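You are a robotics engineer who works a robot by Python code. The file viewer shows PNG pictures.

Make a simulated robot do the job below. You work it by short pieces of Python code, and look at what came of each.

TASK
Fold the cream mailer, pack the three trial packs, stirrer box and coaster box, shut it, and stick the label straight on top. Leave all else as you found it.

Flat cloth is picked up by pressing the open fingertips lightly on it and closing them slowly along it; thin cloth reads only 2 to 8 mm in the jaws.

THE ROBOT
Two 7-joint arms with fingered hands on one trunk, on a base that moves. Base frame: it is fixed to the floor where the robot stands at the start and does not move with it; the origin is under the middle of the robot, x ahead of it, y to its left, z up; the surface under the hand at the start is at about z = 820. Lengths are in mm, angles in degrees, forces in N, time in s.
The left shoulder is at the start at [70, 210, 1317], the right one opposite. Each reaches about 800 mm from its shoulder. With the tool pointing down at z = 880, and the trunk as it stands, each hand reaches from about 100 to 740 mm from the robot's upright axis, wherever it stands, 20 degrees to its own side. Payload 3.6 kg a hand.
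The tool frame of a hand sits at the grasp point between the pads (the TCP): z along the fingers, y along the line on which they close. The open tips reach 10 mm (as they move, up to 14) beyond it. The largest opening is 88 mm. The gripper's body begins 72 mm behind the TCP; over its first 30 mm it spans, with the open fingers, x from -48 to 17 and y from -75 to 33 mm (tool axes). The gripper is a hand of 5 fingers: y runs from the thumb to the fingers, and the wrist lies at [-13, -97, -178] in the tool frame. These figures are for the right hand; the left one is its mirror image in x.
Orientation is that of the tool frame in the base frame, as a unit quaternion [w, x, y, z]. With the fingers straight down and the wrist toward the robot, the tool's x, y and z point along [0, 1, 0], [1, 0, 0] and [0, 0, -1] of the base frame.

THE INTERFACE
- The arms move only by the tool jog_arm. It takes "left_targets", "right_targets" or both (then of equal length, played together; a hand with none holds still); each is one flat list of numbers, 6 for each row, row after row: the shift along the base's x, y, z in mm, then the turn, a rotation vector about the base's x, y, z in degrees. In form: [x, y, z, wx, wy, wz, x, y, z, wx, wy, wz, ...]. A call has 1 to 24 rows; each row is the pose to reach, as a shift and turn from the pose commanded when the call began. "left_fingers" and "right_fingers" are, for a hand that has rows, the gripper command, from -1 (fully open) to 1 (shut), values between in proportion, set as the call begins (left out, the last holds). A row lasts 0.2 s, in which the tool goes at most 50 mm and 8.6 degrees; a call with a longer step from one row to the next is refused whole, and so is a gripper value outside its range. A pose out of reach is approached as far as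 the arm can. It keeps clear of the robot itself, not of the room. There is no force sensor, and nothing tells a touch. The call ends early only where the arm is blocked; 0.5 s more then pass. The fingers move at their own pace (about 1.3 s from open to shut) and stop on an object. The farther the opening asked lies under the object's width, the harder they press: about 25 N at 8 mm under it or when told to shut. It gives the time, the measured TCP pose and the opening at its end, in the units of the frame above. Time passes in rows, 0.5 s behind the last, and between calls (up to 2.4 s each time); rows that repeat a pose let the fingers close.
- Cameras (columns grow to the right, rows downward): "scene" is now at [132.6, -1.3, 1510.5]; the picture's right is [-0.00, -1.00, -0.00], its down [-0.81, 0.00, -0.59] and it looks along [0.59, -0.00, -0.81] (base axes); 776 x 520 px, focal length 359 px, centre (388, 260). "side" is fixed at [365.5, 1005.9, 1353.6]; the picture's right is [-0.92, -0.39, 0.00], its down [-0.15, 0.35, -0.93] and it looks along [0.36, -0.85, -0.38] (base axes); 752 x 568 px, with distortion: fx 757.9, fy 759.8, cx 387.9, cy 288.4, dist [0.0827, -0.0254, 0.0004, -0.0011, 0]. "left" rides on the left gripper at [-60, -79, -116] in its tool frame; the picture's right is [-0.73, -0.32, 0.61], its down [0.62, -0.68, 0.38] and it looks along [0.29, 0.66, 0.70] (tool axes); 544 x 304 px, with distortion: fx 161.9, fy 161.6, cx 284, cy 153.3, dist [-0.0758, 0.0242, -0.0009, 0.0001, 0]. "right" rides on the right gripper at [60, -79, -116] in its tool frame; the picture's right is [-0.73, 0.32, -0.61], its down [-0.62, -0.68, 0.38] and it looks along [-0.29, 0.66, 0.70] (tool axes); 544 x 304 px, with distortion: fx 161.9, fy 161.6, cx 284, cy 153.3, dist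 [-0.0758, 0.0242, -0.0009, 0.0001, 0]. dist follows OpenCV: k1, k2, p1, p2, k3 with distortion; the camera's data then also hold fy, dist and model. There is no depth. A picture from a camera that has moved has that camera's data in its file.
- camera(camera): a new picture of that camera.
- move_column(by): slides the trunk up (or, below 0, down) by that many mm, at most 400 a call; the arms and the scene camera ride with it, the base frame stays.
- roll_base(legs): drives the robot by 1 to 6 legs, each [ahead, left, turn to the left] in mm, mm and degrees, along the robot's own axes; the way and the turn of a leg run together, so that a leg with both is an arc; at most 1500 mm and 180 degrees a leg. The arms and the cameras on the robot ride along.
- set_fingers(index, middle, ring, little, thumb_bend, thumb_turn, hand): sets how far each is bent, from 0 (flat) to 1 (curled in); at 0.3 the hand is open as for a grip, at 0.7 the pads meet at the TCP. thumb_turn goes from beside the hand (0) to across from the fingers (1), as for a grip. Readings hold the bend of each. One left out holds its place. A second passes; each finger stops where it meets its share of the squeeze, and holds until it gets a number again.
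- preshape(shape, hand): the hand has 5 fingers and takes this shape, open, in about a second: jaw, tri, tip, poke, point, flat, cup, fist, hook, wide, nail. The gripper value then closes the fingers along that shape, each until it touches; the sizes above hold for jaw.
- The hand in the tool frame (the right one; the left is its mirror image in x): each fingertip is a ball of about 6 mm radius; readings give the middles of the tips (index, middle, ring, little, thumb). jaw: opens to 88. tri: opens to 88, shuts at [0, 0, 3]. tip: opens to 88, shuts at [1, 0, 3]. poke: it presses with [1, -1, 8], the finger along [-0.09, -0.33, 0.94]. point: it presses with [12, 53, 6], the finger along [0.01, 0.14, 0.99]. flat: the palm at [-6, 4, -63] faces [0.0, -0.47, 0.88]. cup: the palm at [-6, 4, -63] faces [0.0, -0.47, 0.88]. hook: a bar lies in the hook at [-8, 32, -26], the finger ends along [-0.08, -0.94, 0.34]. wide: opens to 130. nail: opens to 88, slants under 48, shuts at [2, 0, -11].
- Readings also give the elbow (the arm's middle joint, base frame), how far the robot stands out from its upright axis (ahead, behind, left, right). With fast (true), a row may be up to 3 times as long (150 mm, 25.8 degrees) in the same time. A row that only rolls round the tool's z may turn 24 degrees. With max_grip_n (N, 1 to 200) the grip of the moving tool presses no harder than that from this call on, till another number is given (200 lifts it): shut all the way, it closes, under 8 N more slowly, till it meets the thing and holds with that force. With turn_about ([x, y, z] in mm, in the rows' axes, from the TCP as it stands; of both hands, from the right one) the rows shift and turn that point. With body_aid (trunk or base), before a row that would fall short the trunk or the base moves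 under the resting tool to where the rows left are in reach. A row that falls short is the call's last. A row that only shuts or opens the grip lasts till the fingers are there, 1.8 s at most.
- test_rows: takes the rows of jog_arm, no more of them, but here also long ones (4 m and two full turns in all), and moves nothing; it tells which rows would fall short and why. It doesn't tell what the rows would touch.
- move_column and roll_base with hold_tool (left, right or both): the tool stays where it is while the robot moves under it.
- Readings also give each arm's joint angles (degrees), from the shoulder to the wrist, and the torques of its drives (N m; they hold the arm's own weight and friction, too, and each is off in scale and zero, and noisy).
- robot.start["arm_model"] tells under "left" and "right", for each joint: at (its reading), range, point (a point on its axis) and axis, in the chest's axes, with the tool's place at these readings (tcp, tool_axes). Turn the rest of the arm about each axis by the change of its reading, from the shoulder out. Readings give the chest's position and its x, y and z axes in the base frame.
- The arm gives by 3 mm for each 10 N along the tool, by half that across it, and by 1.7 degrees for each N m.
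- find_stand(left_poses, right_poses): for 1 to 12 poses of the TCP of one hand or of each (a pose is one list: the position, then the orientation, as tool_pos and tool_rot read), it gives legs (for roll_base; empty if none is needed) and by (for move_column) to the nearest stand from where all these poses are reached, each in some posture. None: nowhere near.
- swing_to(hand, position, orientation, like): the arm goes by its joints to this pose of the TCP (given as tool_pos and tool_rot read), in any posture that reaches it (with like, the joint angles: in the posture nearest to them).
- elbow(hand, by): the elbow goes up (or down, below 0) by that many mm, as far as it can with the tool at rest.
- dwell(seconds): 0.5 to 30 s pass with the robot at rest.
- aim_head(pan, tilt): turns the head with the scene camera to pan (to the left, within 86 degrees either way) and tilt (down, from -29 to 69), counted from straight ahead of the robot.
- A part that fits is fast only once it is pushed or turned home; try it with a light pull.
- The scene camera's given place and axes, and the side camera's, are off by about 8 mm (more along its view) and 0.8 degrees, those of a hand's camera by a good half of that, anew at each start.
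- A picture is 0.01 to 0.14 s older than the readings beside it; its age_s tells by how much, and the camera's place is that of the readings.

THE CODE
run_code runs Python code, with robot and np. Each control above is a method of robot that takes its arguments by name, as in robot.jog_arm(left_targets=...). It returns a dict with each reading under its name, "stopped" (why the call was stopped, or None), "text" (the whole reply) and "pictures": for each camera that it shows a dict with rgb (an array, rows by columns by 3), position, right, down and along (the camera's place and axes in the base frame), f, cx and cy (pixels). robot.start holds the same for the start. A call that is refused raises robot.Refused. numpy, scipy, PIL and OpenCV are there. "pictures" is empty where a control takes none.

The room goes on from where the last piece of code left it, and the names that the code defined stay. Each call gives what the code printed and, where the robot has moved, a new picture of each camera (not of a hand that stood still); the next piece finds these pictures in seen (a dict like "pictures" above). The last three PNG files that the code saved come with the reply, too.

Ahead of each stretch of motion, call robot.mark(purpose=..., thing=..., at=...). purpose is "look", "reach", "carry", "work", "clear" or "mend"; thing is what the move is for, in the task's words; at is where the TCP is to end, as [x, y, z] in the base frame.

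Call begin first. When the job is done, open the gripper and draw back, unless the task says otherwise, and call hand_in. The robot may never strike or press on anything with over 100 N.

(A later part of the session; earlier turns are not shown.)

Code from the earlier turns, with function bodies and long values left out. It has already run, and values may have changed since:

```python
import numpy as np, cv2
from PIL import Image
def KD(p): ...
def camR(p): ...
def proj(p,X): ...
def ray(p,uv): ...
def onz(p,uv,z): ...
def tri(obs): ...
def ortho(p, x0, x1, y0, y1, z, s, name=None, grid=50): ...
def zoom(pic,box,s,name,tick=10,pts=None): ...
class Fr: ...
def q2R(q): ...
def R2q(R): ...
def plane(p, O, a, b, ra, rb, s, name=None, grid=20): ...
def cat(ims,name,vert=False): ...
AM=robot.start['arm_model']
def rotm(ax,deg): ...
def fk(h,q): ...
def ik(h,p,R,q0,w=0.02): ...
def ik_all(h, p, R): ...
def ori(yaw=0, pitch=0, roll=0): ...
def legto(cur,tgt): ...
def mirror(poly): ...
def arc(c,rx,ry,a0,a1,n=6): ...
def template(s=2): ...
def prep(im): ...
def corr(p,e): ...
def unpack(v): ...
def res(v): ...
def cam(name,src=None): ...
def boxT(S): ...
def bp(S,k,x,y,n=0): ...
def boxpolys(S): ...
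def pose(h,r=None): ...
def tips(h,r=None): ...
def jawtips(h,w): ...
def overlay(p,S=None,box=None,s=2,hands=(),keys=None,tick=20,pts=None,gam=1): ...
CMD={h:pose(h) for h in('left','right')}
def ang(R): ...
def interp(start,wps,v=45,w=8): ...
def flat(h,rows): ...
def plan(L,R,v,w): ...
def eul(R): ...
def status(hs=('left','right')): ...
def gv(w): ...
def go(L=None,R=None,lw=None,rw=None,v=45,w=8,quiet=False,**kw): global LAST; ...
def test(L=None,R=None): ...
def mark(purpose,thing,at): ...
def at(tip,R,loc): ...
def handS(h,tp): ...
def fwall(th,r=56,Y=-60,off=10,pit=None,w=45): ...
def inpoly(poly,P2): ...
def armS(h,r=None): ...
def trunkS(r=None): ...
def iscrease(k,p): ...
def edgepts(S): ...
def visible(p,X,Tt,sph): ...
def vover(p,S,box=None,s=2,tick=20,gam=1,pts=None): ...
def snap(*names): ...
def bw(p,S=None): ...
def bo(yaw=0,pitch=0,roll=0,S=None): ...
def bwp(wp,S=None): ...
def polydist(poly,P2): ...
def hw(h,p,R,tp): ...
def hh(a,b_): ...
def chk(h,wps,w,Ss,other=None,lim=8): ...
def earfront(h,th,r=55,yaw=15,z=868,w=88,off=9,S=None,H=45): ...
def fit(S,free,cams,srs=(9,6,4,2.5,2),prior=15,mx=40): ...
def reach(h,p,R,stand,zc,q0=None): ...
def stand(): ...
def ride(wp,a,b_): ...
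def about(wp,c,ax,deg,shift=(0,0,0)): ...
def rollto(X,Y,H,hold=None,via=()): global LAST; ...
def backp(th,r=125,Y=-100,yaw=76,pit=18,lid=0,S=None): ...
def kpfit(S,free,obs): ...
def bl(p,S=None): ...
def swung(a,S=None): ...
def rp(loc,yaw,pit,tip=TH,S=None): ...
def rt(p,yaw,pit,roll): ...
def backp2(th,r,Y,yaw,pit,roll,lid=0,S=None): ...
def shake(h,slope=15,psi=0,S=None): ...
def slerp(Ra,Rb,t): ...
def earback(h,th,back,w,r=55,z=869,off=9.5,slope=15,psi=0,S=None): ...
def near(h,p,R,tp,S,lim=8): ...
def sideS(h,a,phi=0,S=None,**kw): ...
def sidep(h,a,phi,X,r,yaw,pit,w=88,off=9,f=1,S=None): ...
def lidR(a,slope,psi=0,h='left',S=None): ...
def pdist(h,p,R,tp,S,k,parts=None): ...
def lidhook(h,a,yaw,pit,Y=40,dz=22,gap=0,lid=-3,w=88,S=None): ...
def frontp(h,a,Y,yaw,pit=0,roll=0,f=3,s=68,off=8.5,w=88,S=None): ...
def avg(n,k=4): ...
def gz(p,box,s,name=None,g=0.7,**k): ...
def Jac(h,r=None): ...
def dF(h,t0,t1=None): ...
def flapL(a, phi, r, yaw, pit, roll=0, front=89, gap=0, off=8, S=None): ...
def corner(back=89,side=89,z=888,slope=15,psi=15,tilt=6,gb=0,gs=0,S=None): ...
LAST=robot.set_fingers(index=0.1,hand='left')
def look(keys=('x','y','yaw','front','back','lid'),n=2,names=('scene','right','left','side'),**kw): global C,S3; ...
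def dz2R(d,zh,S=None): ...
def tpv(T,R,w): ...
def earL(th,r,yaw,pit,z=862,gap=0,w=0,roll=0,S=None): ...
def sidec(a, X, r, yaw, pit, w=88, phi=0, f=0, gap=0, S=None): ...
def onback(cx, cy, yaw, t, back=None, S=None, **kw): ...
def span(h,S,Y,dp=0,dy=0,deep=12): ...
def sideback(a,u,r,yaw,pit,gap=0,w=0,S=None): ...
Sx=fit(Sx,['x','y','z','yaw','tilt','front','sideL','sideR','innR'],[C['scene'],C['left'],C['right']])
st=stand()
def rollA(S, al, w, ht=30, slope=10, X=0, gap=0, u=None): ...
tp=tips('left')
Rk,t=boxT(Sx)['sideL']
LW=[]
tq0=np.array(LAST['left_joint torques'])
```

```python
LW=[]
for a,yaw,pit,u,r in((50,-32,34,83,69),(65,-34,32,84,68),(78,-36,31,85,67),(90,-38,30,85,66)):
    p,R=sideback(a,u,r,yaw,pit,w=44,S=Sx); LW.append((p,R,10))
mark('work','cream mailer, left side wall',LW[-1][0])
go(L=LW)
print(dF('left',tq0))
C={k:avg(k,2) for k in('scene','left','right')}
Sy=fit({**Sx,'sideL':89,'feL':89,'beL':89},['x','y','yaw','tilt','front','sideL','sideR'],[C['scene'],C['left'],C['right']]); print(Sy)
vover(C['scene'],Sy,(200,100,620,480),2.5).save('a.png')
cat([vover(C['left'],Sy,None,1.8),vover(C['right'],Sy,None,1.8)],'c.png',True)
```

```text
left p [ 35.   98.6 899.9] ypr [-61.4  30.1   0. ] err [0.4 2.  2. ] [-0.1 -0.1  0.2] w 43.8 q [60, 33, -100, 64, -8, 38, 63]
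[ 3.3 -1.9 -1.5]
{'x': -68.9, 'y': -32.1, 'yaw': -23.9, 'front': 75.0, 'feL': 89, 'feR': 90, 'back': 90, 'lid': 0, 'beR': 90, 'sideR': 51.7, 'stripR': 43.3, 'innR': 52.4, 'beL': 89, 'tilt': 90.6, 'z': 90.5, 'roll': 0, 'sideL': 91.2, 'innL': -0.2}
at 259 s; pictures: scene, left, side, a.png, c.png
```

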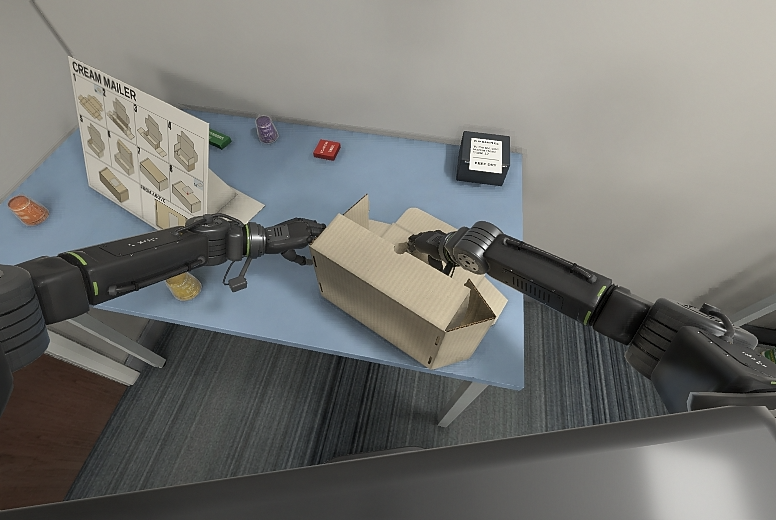

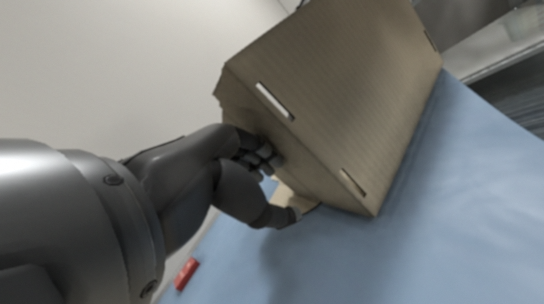

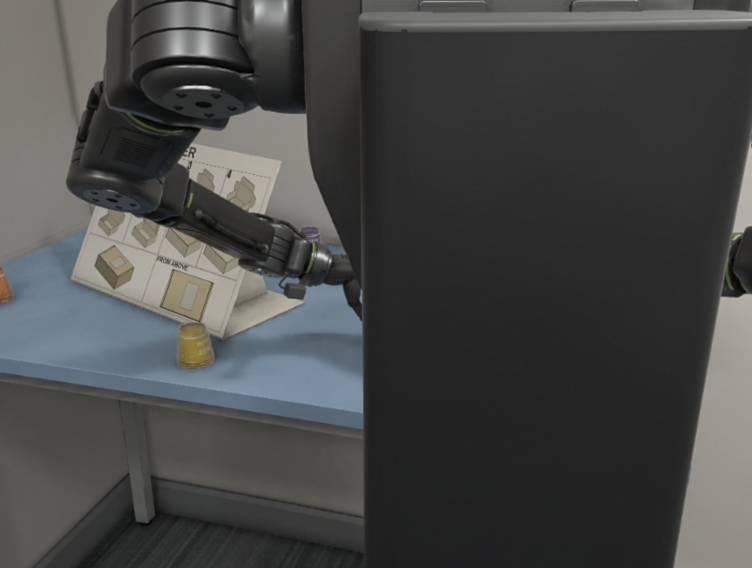

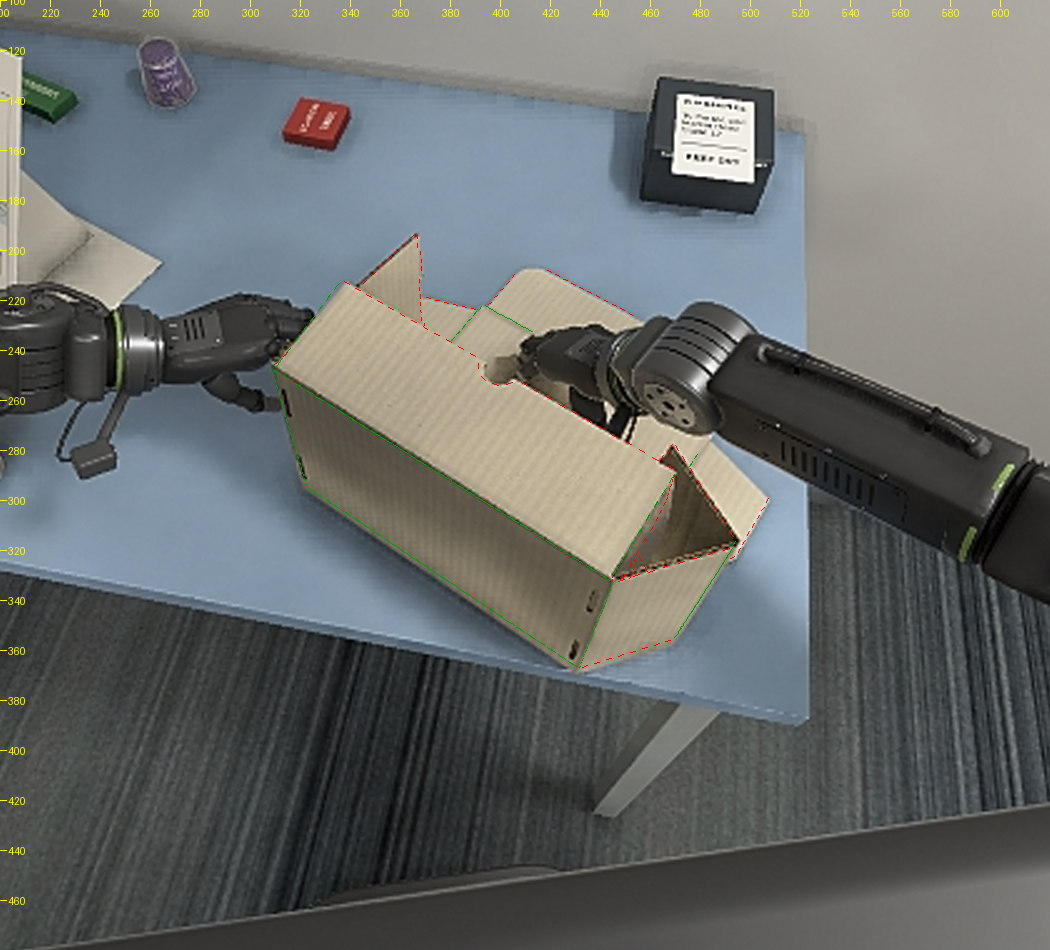

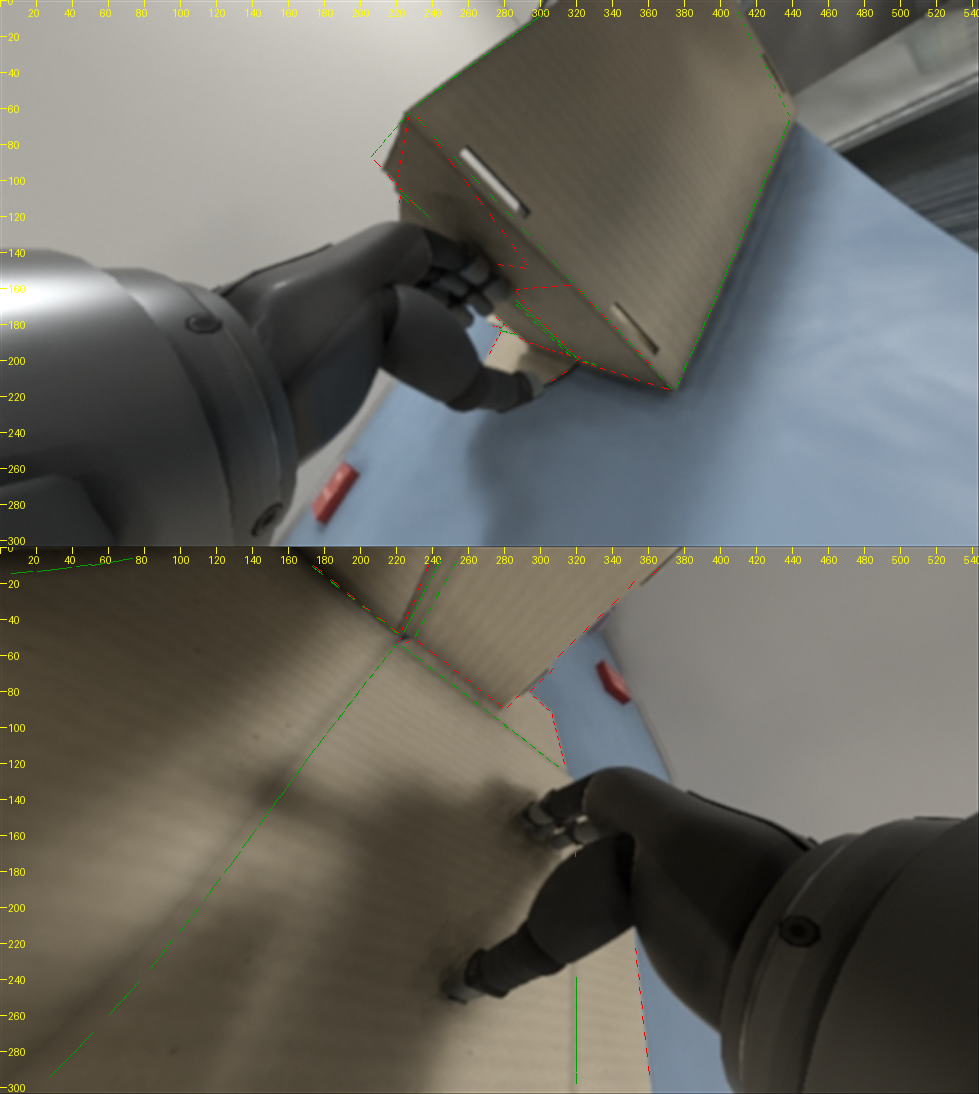

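```python
c0=np.array([Sy['x'],Sy['y'],0]); c1=np.array([25,-15,0.]); dy=-52-Sy['yaw']
p0,Rp=CMD['right']; p0=p0+[0,0,2]
def pinmove(f):
    return about((p0,Rp),c0,[0,0,1],dy*f,(c1-c0)*f)
RW=[(p0,Rp)]*3+[pinmove(f) for f in np.linspace(0,1,8)[1:]]
pL,RL=LW[0][:2]
LWb=[LW[2][:2],LW[1][:2],LW[0][:2],(pL+[-22,22,25],RL),(pL+[-40,25,70],RL),(pL+[-45,15,115],ori(-54,30)),(pL+[-45,-10,150],ori(-52,28)),(pL+[-45,-40,165],ori(-52,28))]
print(RW[-1][0],reach('right',*RW[-1],st,1316),LWb[-1][0],reach('left',*LWb[-1],st,1316))
SS=[onback(*(c0+(c1-c0)*f)[:2],Sy['yaw']+dy*f,75,S=Sy,sideL=a,front=80) for f,a in((0,78),(0,65),(0,50),(1/7,40),(2/7,40),(3/7,40),(4/7,40),(5/7,40))]
chk('left',LWb,44,SS,lim=15)
```

```text
[ 135.52 -159.87  827.  ] (np.float64(38.024784277060334), [33, 40, -63, 82, 21, -43, 50]) [ -14.7    96.42 1059.3 ] (np.float64(34.48328892366666), [36, 49, -48, 110, 94, -39, -40])
0 [ 36 108 897] ['feL:index-14', 'beL:index-14', 'sideL:index--4', 'stripL:index--7', 'innL:index--6'] | hands index/index 160
1 [ 35 121 896] ['sideL:index--6', 'stripL:index+-9', 'innL:index--5'] | hands index/index 172
2 [ 30 136 894] ['sideL:index+-7', 'stripL:index+-7', 'innL:middle--9'] | hands index/index 188
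3 [  8 158 919] ['sideL:index-7', 'stripL:middle-15'] | hands index/index 222
4 [-10 161 964] [] | hands index/palm 242
5 [ -15  151 1009] [] | hands index/palm 251
6 [ -15  126 1044] [] | hands index/cam 241
7 [ -15   96 1059] [] | hands index/cam 221
at 259 s; pictures: none, as the robot has not moved
```

```python
mark('clear','cream mailer, left side wall',LWb[3][0])
go(L=LWb[:4],R=RW[:4],quiet=True)
mark('work','cream mailer',RW[-1][0])
go(L=LWb[4:],R=RW[4:],lw=88)
C={k:avg(k,2) for k in('scene','left','right')}
best=None
for t in(65,75,90):
    Q=onback(25,-15,-52,t,S=Sy,sideL=42,front=76,feL=82,beL=83)
    ims=vover(C['scene'],Q,(220,100,560,400),1.5); ims.save(f't{t}.png')
cat([Image.open(f't{t}.png') for t in(65,75,90)],'a.png')
cat([gz(C['left'],(0,0,544,304),1.8,tick=20),gz(C['right'],(0,0,544,304),1.8,tick=20)],'c.png',True)
zoom(C['scene'],(220,100,560,400),3,'b.png')
```

```text
left p [ -15.3   98.3 1059.4] ypr [-51.8  28.2  -0.2] err [-0.6  1.9  0.1] [-0.3  0.1  0.2] w 79.5 q [88, 54, -115, 110, -13, 11, 87]
right p [ 131.7 -160.5  830.6] ypr [22.4  1.7 -1.5] err [-3.8 -0.6  3.6] [-0.9 -1.7 -0.5] w 79.2 q [22, 34, -45, 84, 15, -47, 39]
at 264 s; pictures: scene, right, left, side, a.png, c.png, b.png
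```

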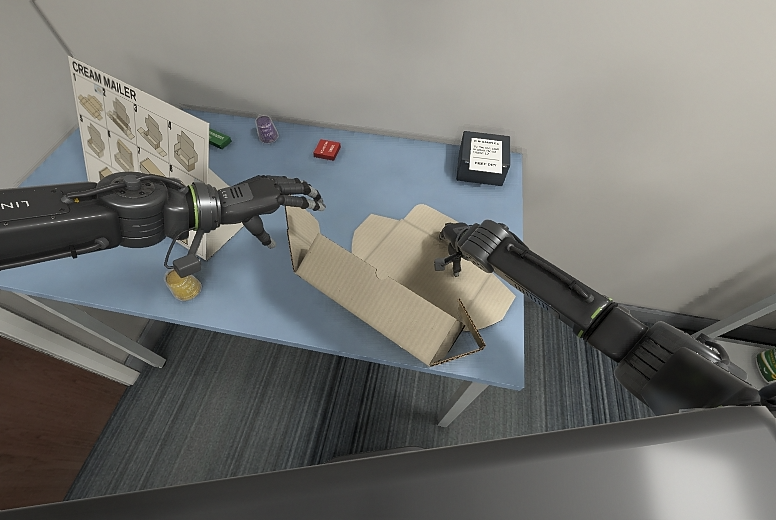

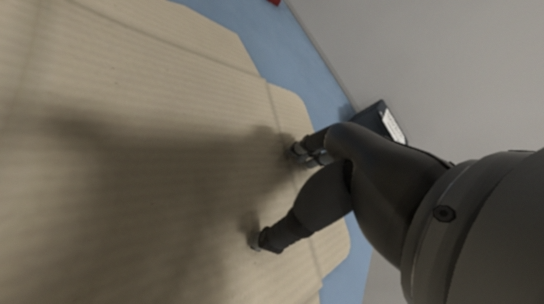

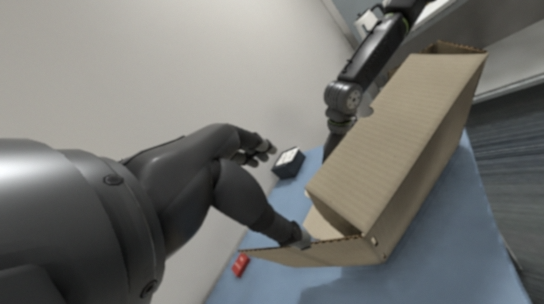

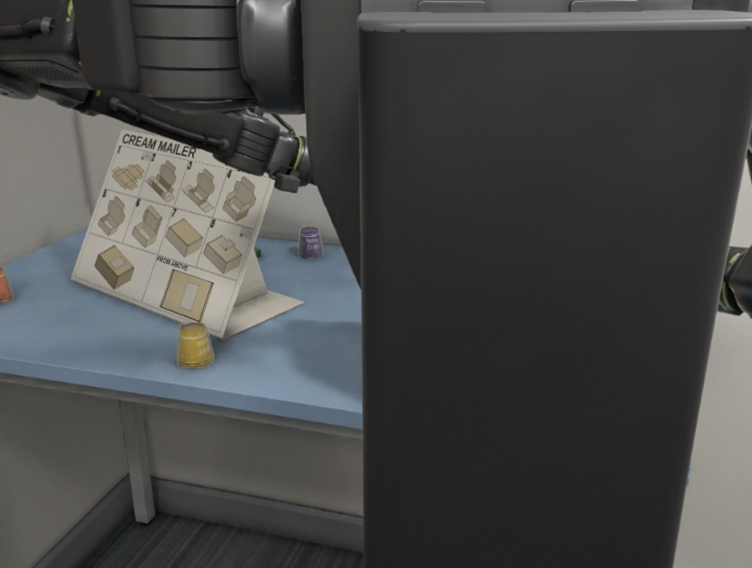

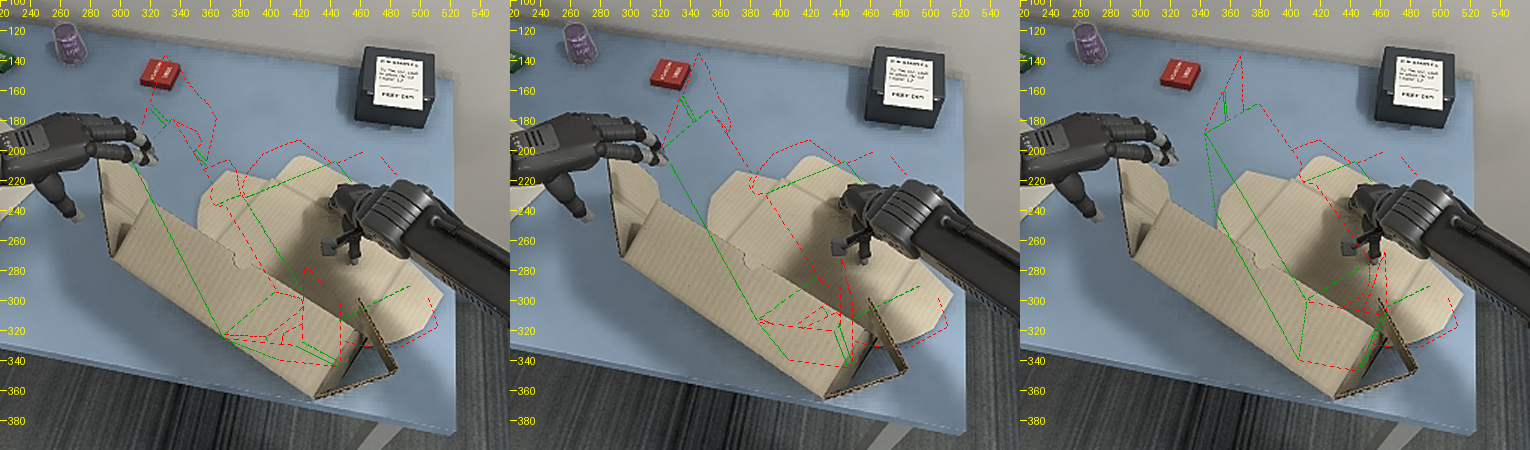

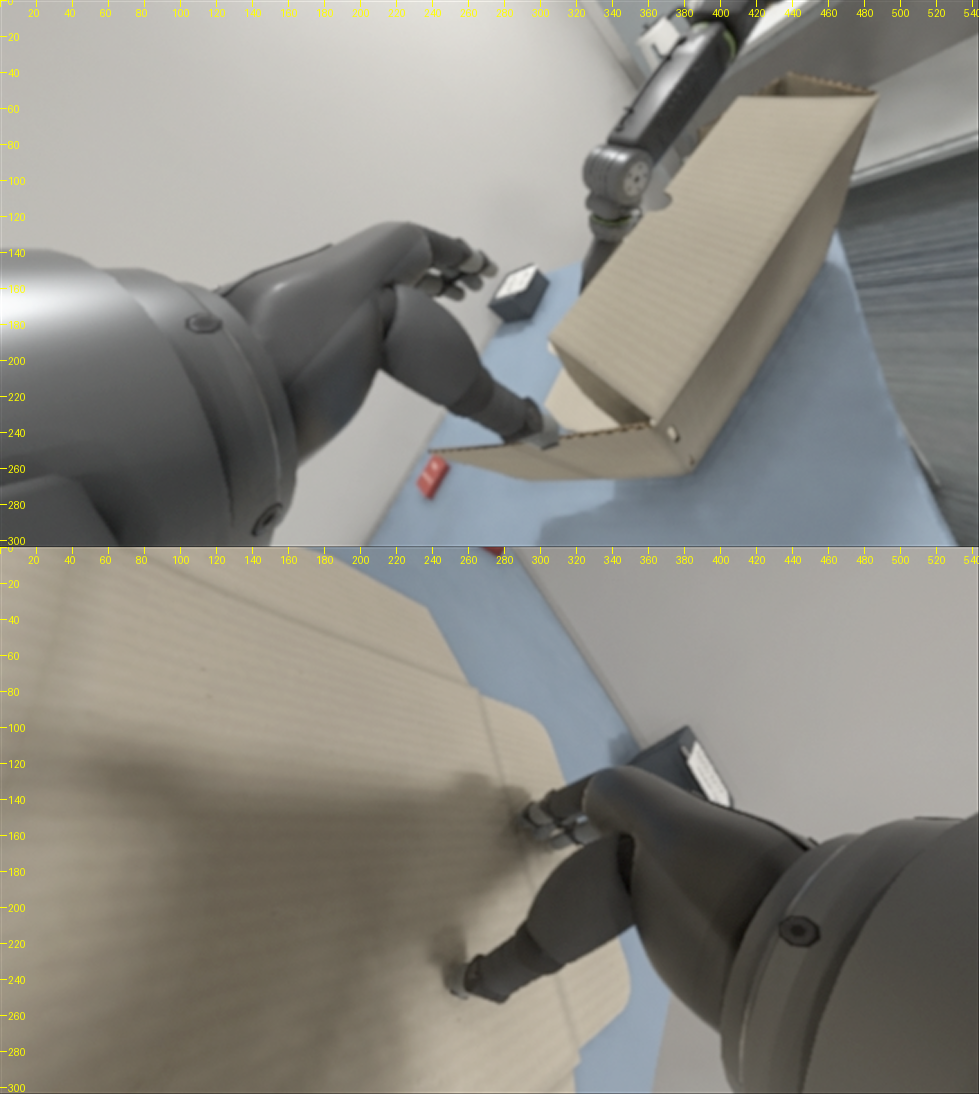

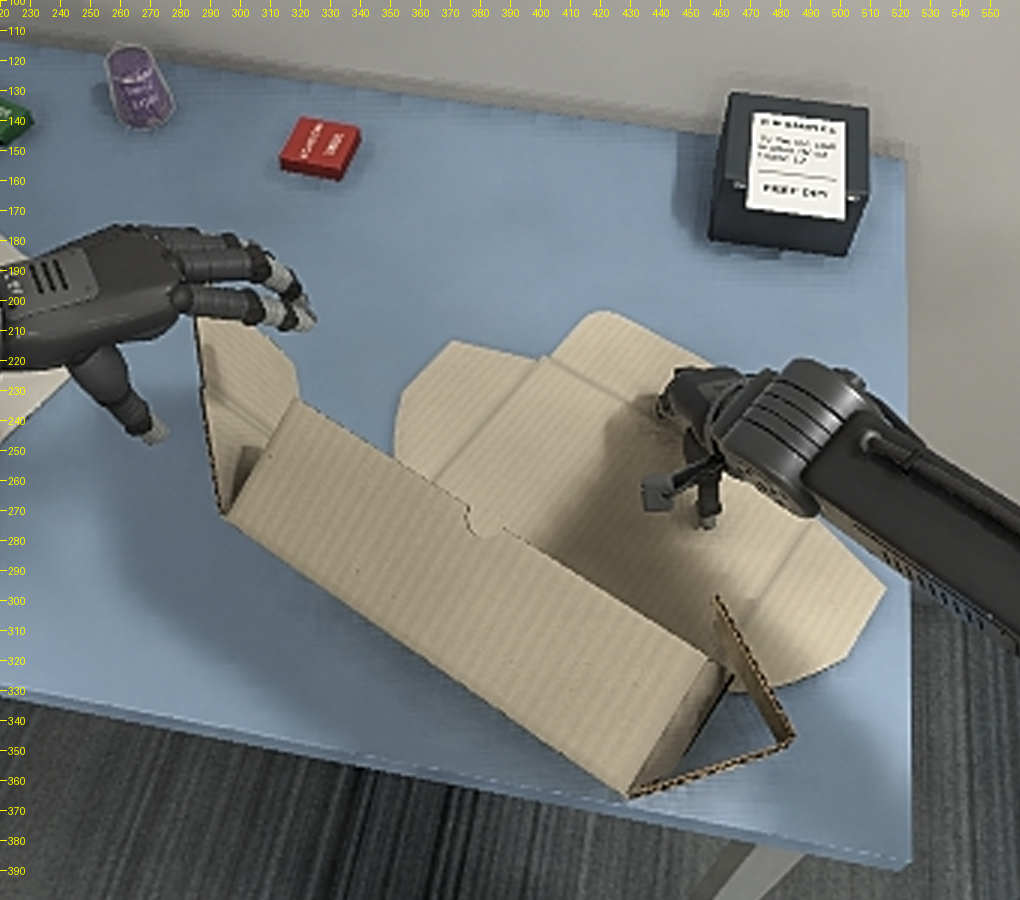

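```python
Q=onback(-69,-32,-24,70,S=Sy,sideL=45,front=76,feL=82,beL=83,sideR=52)
obs=[(C['scene'],('base',-87,132.5,0),(293.5,271)),(C['scene'],('base',-87,-132.5,0),(429.5,365)),(C['scene'],('front',-165,130,0),(319,232)),(C['scene'],('front',-165,-130,0),(457,319.5)),
(C['scene'],('lid',333,121.5,0),(400,218.5)),(C['scene'],('wingR',302,-190,0),(515.5,296)),(C['scene'],('wingL',302,190,0),(371,213)),(C['scene'],('sideR',-87,-210,0),(484,347)),(C['scene'],('sideL',-87,210,0),(289,232)),
(C['left'],('base',-87,-132.5,0),(487,54)),(C['left'],('base',-87,132.5,0),(362,236)),(C['left'],('base',87,132.5,0),(387,258)),(C['left'],('front',-165,130,0),(305,189)),(C['left'],('innL',-81,293,0),(237,250))]
Q=kpfit(Q,['x','y','z','yaw','tilt','front','back','sideL','sideR'],obs); print(Q)
Sz=fit(Q,['x','y','z','yaw','tilt','front','back','sideL','sideR','innR'],[C['scene'],C['left'],C['right']]); print(Sz)
print(bp(Sz,'base',87,0,0),bp(Sz,'lid',333,0,0))
vover(C['scene'],Sz,(220,140,560,400),3).save('a.png')
cat([vover(C['left'],Sz,None,1.8),vover(C['right'],Sz,None,1.8)],'c.png',True)
```

```text
res 5.3
{'x': -85.0, 'y': -31.5, 'yaw': -24.9, 'front': 81.5, 'feL': 82, 'feR': 90, 'back': 70.5, 'lid': 0, 'beR': 90, 'sideR': 52.3, 'stripR': 43.3, 'innR': 52.4, 'beL': 83, 'tilt': 69.6, 'z': 81.6, 'roll': 0, 'sideL': 43.8, 'innL': -0.2}
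{'x': -86.0, 'y': -32.1, 'yaw': -24.8, 'front': 78.0, 'feL': 82, 'feR': 90, 'back': 69.3, 'lid': 0, 'beR': 90, 'sideR': 50.5, 'stripR': 43.3, 'innR': 53.5, 'beL': 83, 'tilt': 69.0, 'z': 82.3, 'roll': 0, 'sideL': 43.3, 'innL': -0.2}
[-57.7  -45.18 822.58] [ 165.61 -148.36  823.87]
at 264 s; pictures: a.png, c.png
```

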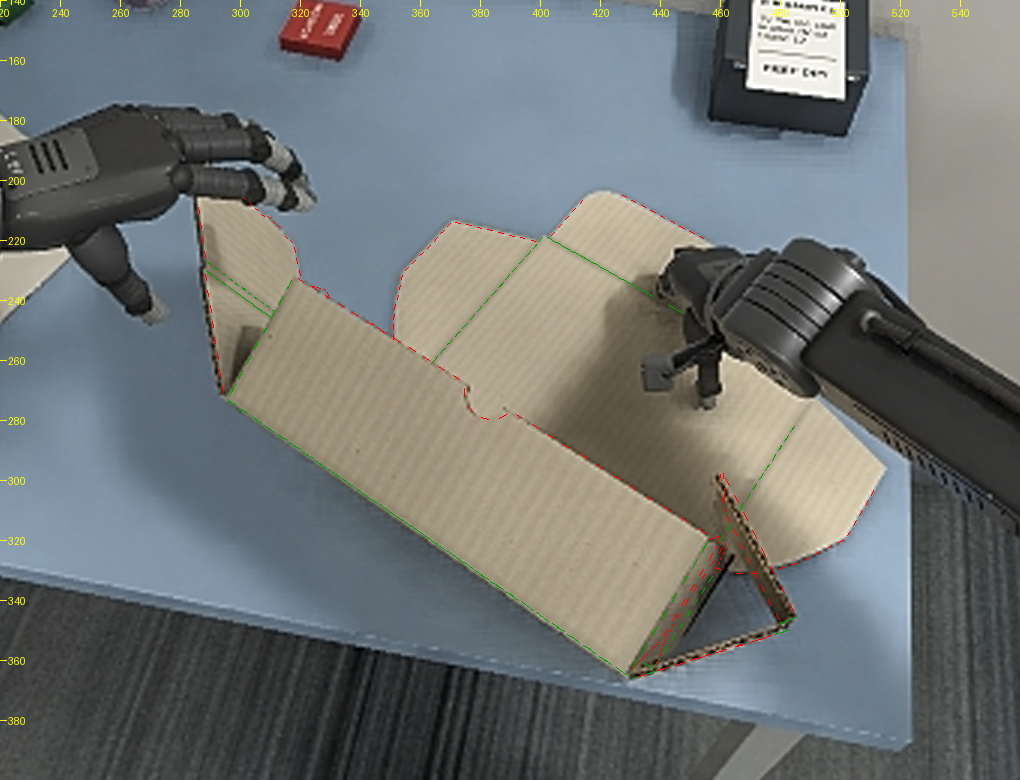

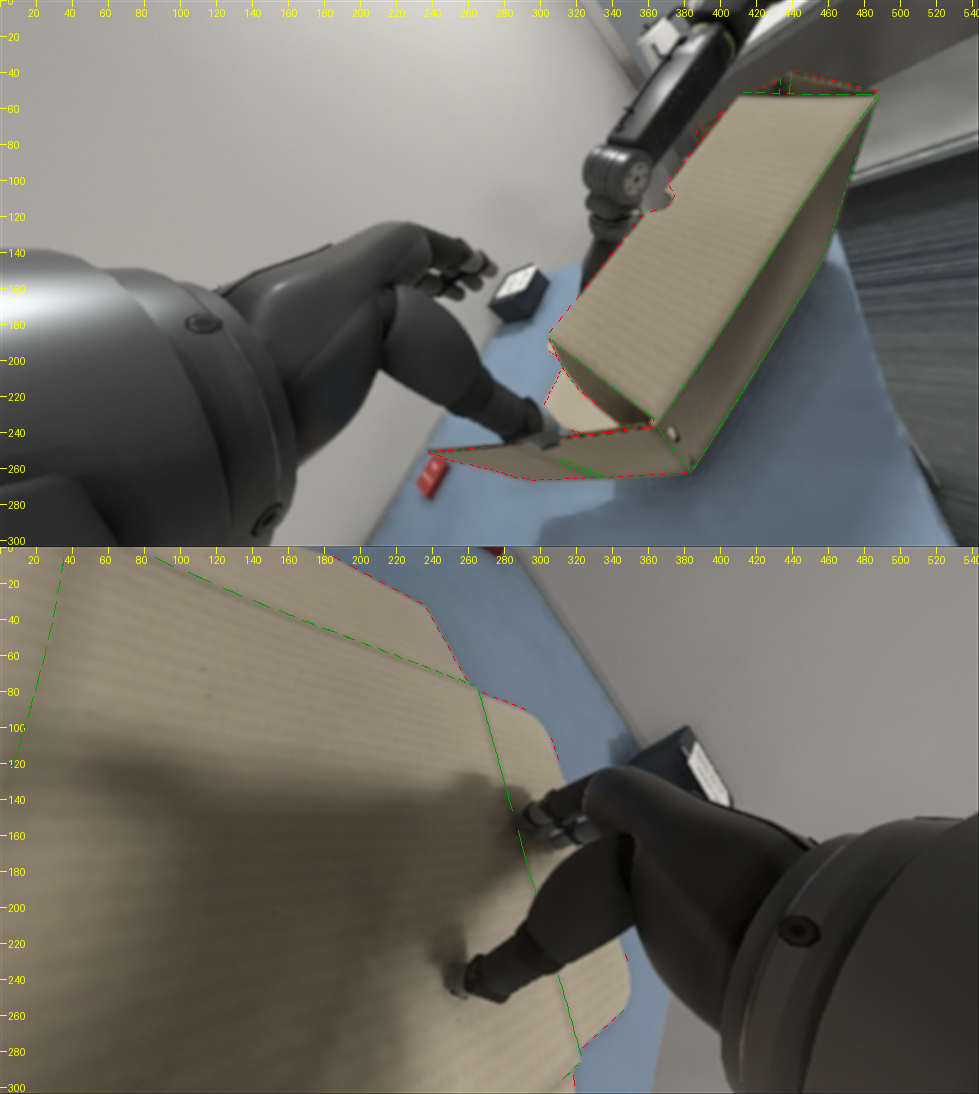

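```python
r=robot.camera(camera='left'); print(r.get('left_width'), np.round(r['left_fingertips'],1) if 'left_fingertips' in r else r.keys())
def span2(S,Y,dp,dT=9,gap=0,w=88):
    Rk,t=boxT(S)['front']; d=-Rk[:,0]; pit=np.degrees(np.arcsin(d[2])); R=ori(S['yaw'],pit+dp); tp=jawtips('left',w)
    for x in np.arange(60,-5,-0.25):
        p=at(bp(S,'front',-87+x,Y,dT),R,tp[4])
        if min(pdist('left',p,R,tp,S,k,('thumb',)) for k in('base','front'))<=gap: return p,R
cand=[span2(Sz,33,14,0,18),span2(Sz,33,12,8,6),span2(Sz,33,10,8,0),span2(Sz,33,4,8,0),span2(Sz,33,-3,8,0)]
chk('left',cand,88,Sz,lim=14)
for p,R in cand: print(p.round(),eul(R).round(),reach('left',p,R,st,1316))
Rk,t=boxT(Sz)['front']; p,R=cand[-1]; print(((p+jawtips('left',88)@R.T-t)@Rk).round(1))
pre=(cand[0][0]+[-5,25,25],ori(-33,42))
path=interp(CMD['left'],[pre,cand[0]],25,8); chk('left',path,88,Sz,lim=20)
```

```text
None dict_keys(['stopped', 'text', 'taken', 'pictures'])
0 [ -91    6 1008] [] | hands index/cam 162
1 [ -78    0 1005] ['base:thumb-6', 'front:middle-4'] | hands index/cam 149
2 [ -72   -2 1008] ['base:thumb--0', 'front:thumb+1'] | hands index/cam 144
3 [ -69   -4 1003] ['base:thumb--0', 'front:thumb+0'] | hands index/cam 135
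4 [-66  -5 998] ['base:thumb--0', 'front:thumb--0'] | hands index/cam 125
[ -91.    6. 1008.] [-25.  47.   0.] (np.float64(16.392832592556033), [-1, 42, -50, 128, -40, -19, 65])
[ -78.    0. 1005.] [-25.  45.   0.] (np.float64(17.55904935311345), [3, 40, -52, 126, -29, -21, 56])
[ -72.   -2. 1008.] [-25.  43.   0.] (np.float64(17.123074319283802), [5, 40, -53, 127, -22, -24, 50])
[ -69.   -4. 1003.] [-25.  37.   0.] (np.float64(16.02171196225045), [8, 39, -53, 128, -9, -32, 40])
[-66.  -5. 998.] [-25.  30.   0.] (np.float64(15.572885957966207), [12, 37, -55, 128, 1, -41, 34])
[[-175.3   28.    14.2]
 [-175.3   42.    15.2]
 [-175.4   56.    12.2]
 [-176.3   69.    -3.7]
 [ -75.5   33.     8. ]]
0 [ -31   83 1054] [] | hands index/cam 208
1 [ -47   70 1049] [] | hands index/cam 201
2 [ -63   57 1043] [] | hands index/cam 196
3 [ -80   44 1038] [] | hands index/cam 192
4 [ -96   31 1033] [] | hands index/cam 190
5 [ -93   19 1020] [] | hands index/cam 176
6 [ -91    6 1008] ['base:thumb-18', 'front:middle-15'] | hands index/cam 162
at 266 s; pictures: none, as the robot has not moved
```

```python
mark('reach','cream mailer, front wall',cand[-1][0])
go(L=[(pre[0],pre[1],35),(*cand[0],25),(*cand[1],12)],lw=88)
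print(np.round(LAST['left_fingertips'],1))
C={k:avg(k,2) for k in('scene','left','right')}
Sz2=fit(Sz,['x','y','z','yaw','tilt','front','back'],[C['scene'],C['left'],C['right']]); print(Sz2)
vover(C['scene'],Sz2,(220,140,560,400),3,pts=tips('left')).save('a.png')
vover(C['left'],Sz2,(140,40,480,304),3,pts=tips('left')).save('c.png')
```

```text
left p [ -79.3    1.5 1007.2] ypr [-24.7  44.9  -0.1] err [-1.7  1.1  1.8] [-0.   0.1  0.1] w 79.5 q [20, 47, -72, 126, -48, -31, 84]
[[ -4.7  48.8   1.9]
 [  9.5  49.2   3.6]
 [ 23.2  50.5   0.3]
 [ 36.3  48.6 -16.5]
 [ -0.1 -49.9   1.1]]
{'x': -85.6, 'y': -33.7, 'yaw': -24.5, 'front': 80.3, 'feL': 82, 'feR': 90, 'back': 68.4, 'lid': 0, 'beR': 90, 'sideR': 50.5, 'stripR': 43.3, 'innR': 53.5, 'beL': 83, 'tilt': 68.1, 'z': 81.8, 'roll': 0, 'sideL': 43.3, 'innL': -0.2}
at 269 s; pictures: scene, left, side, a.png, c.png
```

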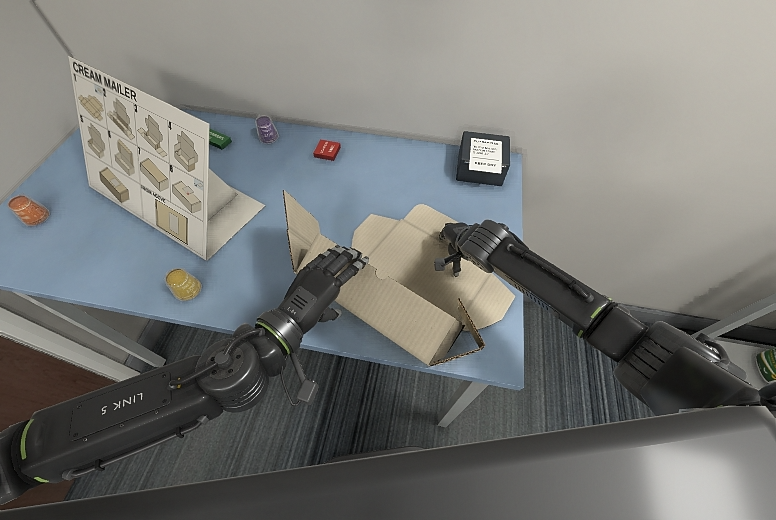

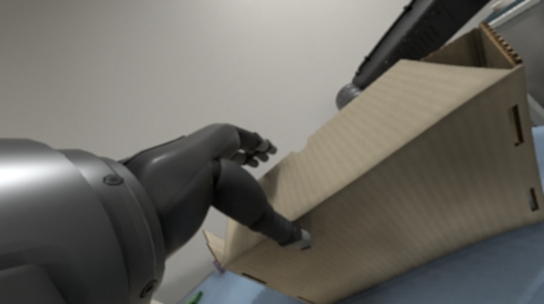

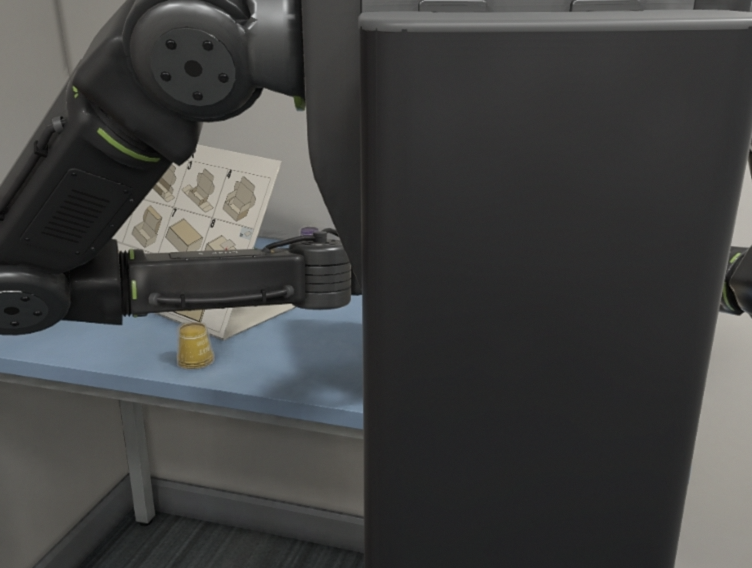

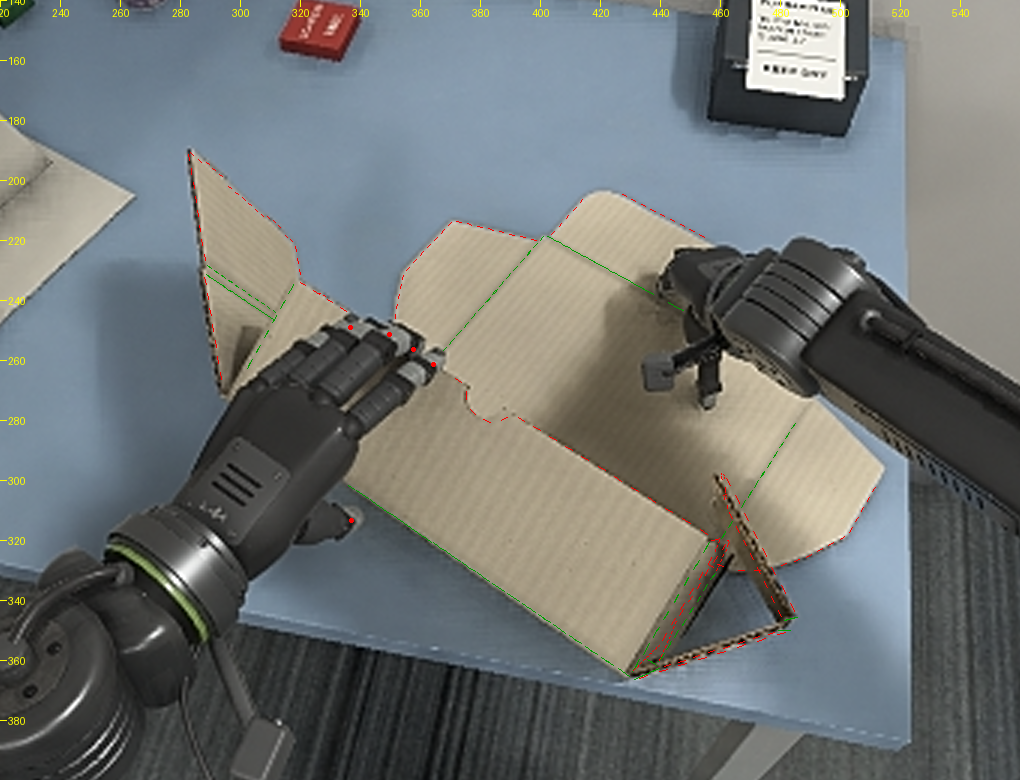

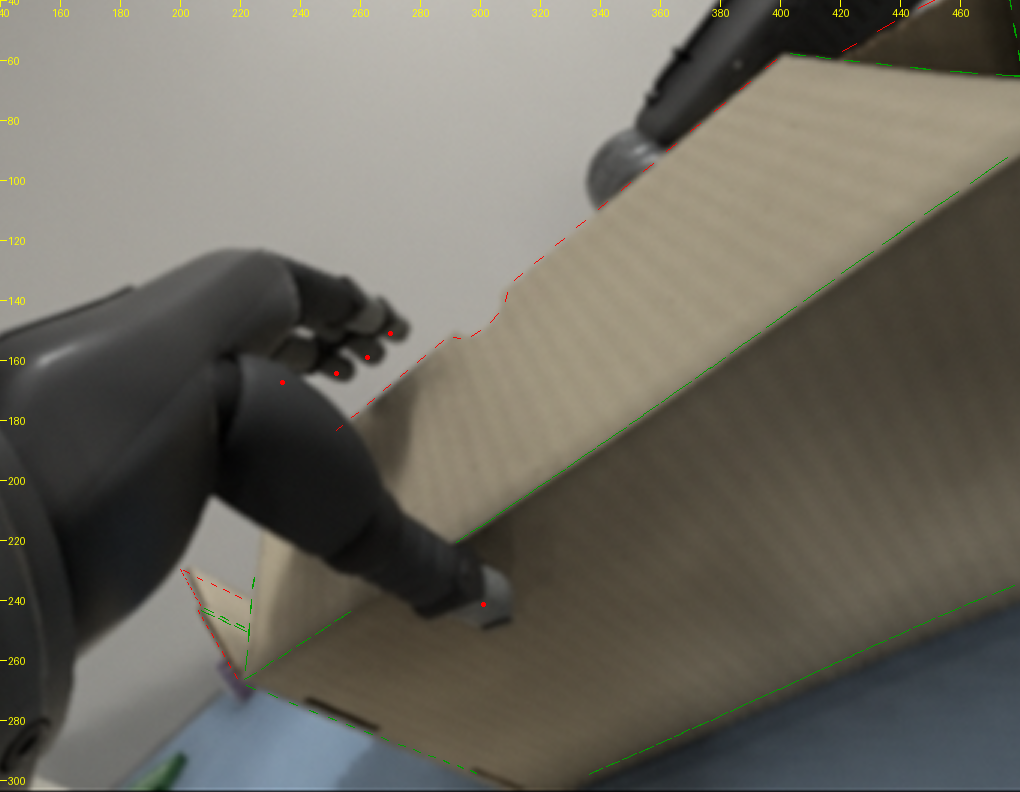

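```python
Sg=Sz2
wp=[span2(Sg,33,11,9,-2),span2(Sg,33,4,9,-2.5),span2(Sg,33,-3,9,-2.5)]
go(L=[(*w_,8) for w_ in wp],w=5,quiet=True)
go(L=[CMD['left']],lw=0,max_grip_n=8)
print(np.round(LAST['left_fingertips'],1))
C={k:avg(k,2) for k in('scene','left','right')}
Sg2=fit(Sg,['x','y','z','yaw','tilt','front','back'],[C['scene'],C['left'],C['right']]); print(Sg2)
Rk,t=boxT(Sg2)['front']; print(((tips('left')-t)@Rk).round(1))
vover(C['scene'],Sg2,(220,140,560,400),3,pts=tips('left')).save('a.png')
vover(C['left'],Sg2,(140,40,480,304),3,pts=tips('left')).save('c.png')
```

```text
left p [-65.9  -6.7 998.4] ypr [-24.2  28.6   0.2] err [-1.3  0.3  1.9] [ 0.2 -0.   0.3] w 72.2 q [39, 44, -83, 128, -12, -45, 65]
[[ -5.5  45.5   3.4]
 [  8.3  36.7   2.4]
 [ 22.9  42.3   0.1]
 [ 35.6  41.4 -13.1]
 [  1.1 -46.5   2. ]]
{'x': -84.7, 'y': -36.6, 'yaw': -24.1, 'front': 79.5, 'feL': 82, 'feR': 90, 'back': 68.3, 'lid': 0, 'beR': 90, 'sideR': 50.5, 'stripR': 43.3, 'innR': 53.5, 'beL': 83, 'tilt': 68.0, 'z': 81.4, 'roll': 0, 'sideL': 43.3, 'innL': -0.2}
[[-171.7   29.4   14.2]
 [-163.1   43.2   12.5]
 [-168.8   57.8   10.6]
 [-168.9   70.5   -2.6]
 [ -80.1   36.2    6.4]]
at 274 s; pictures: scene, left, side, a.png, c.png
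```

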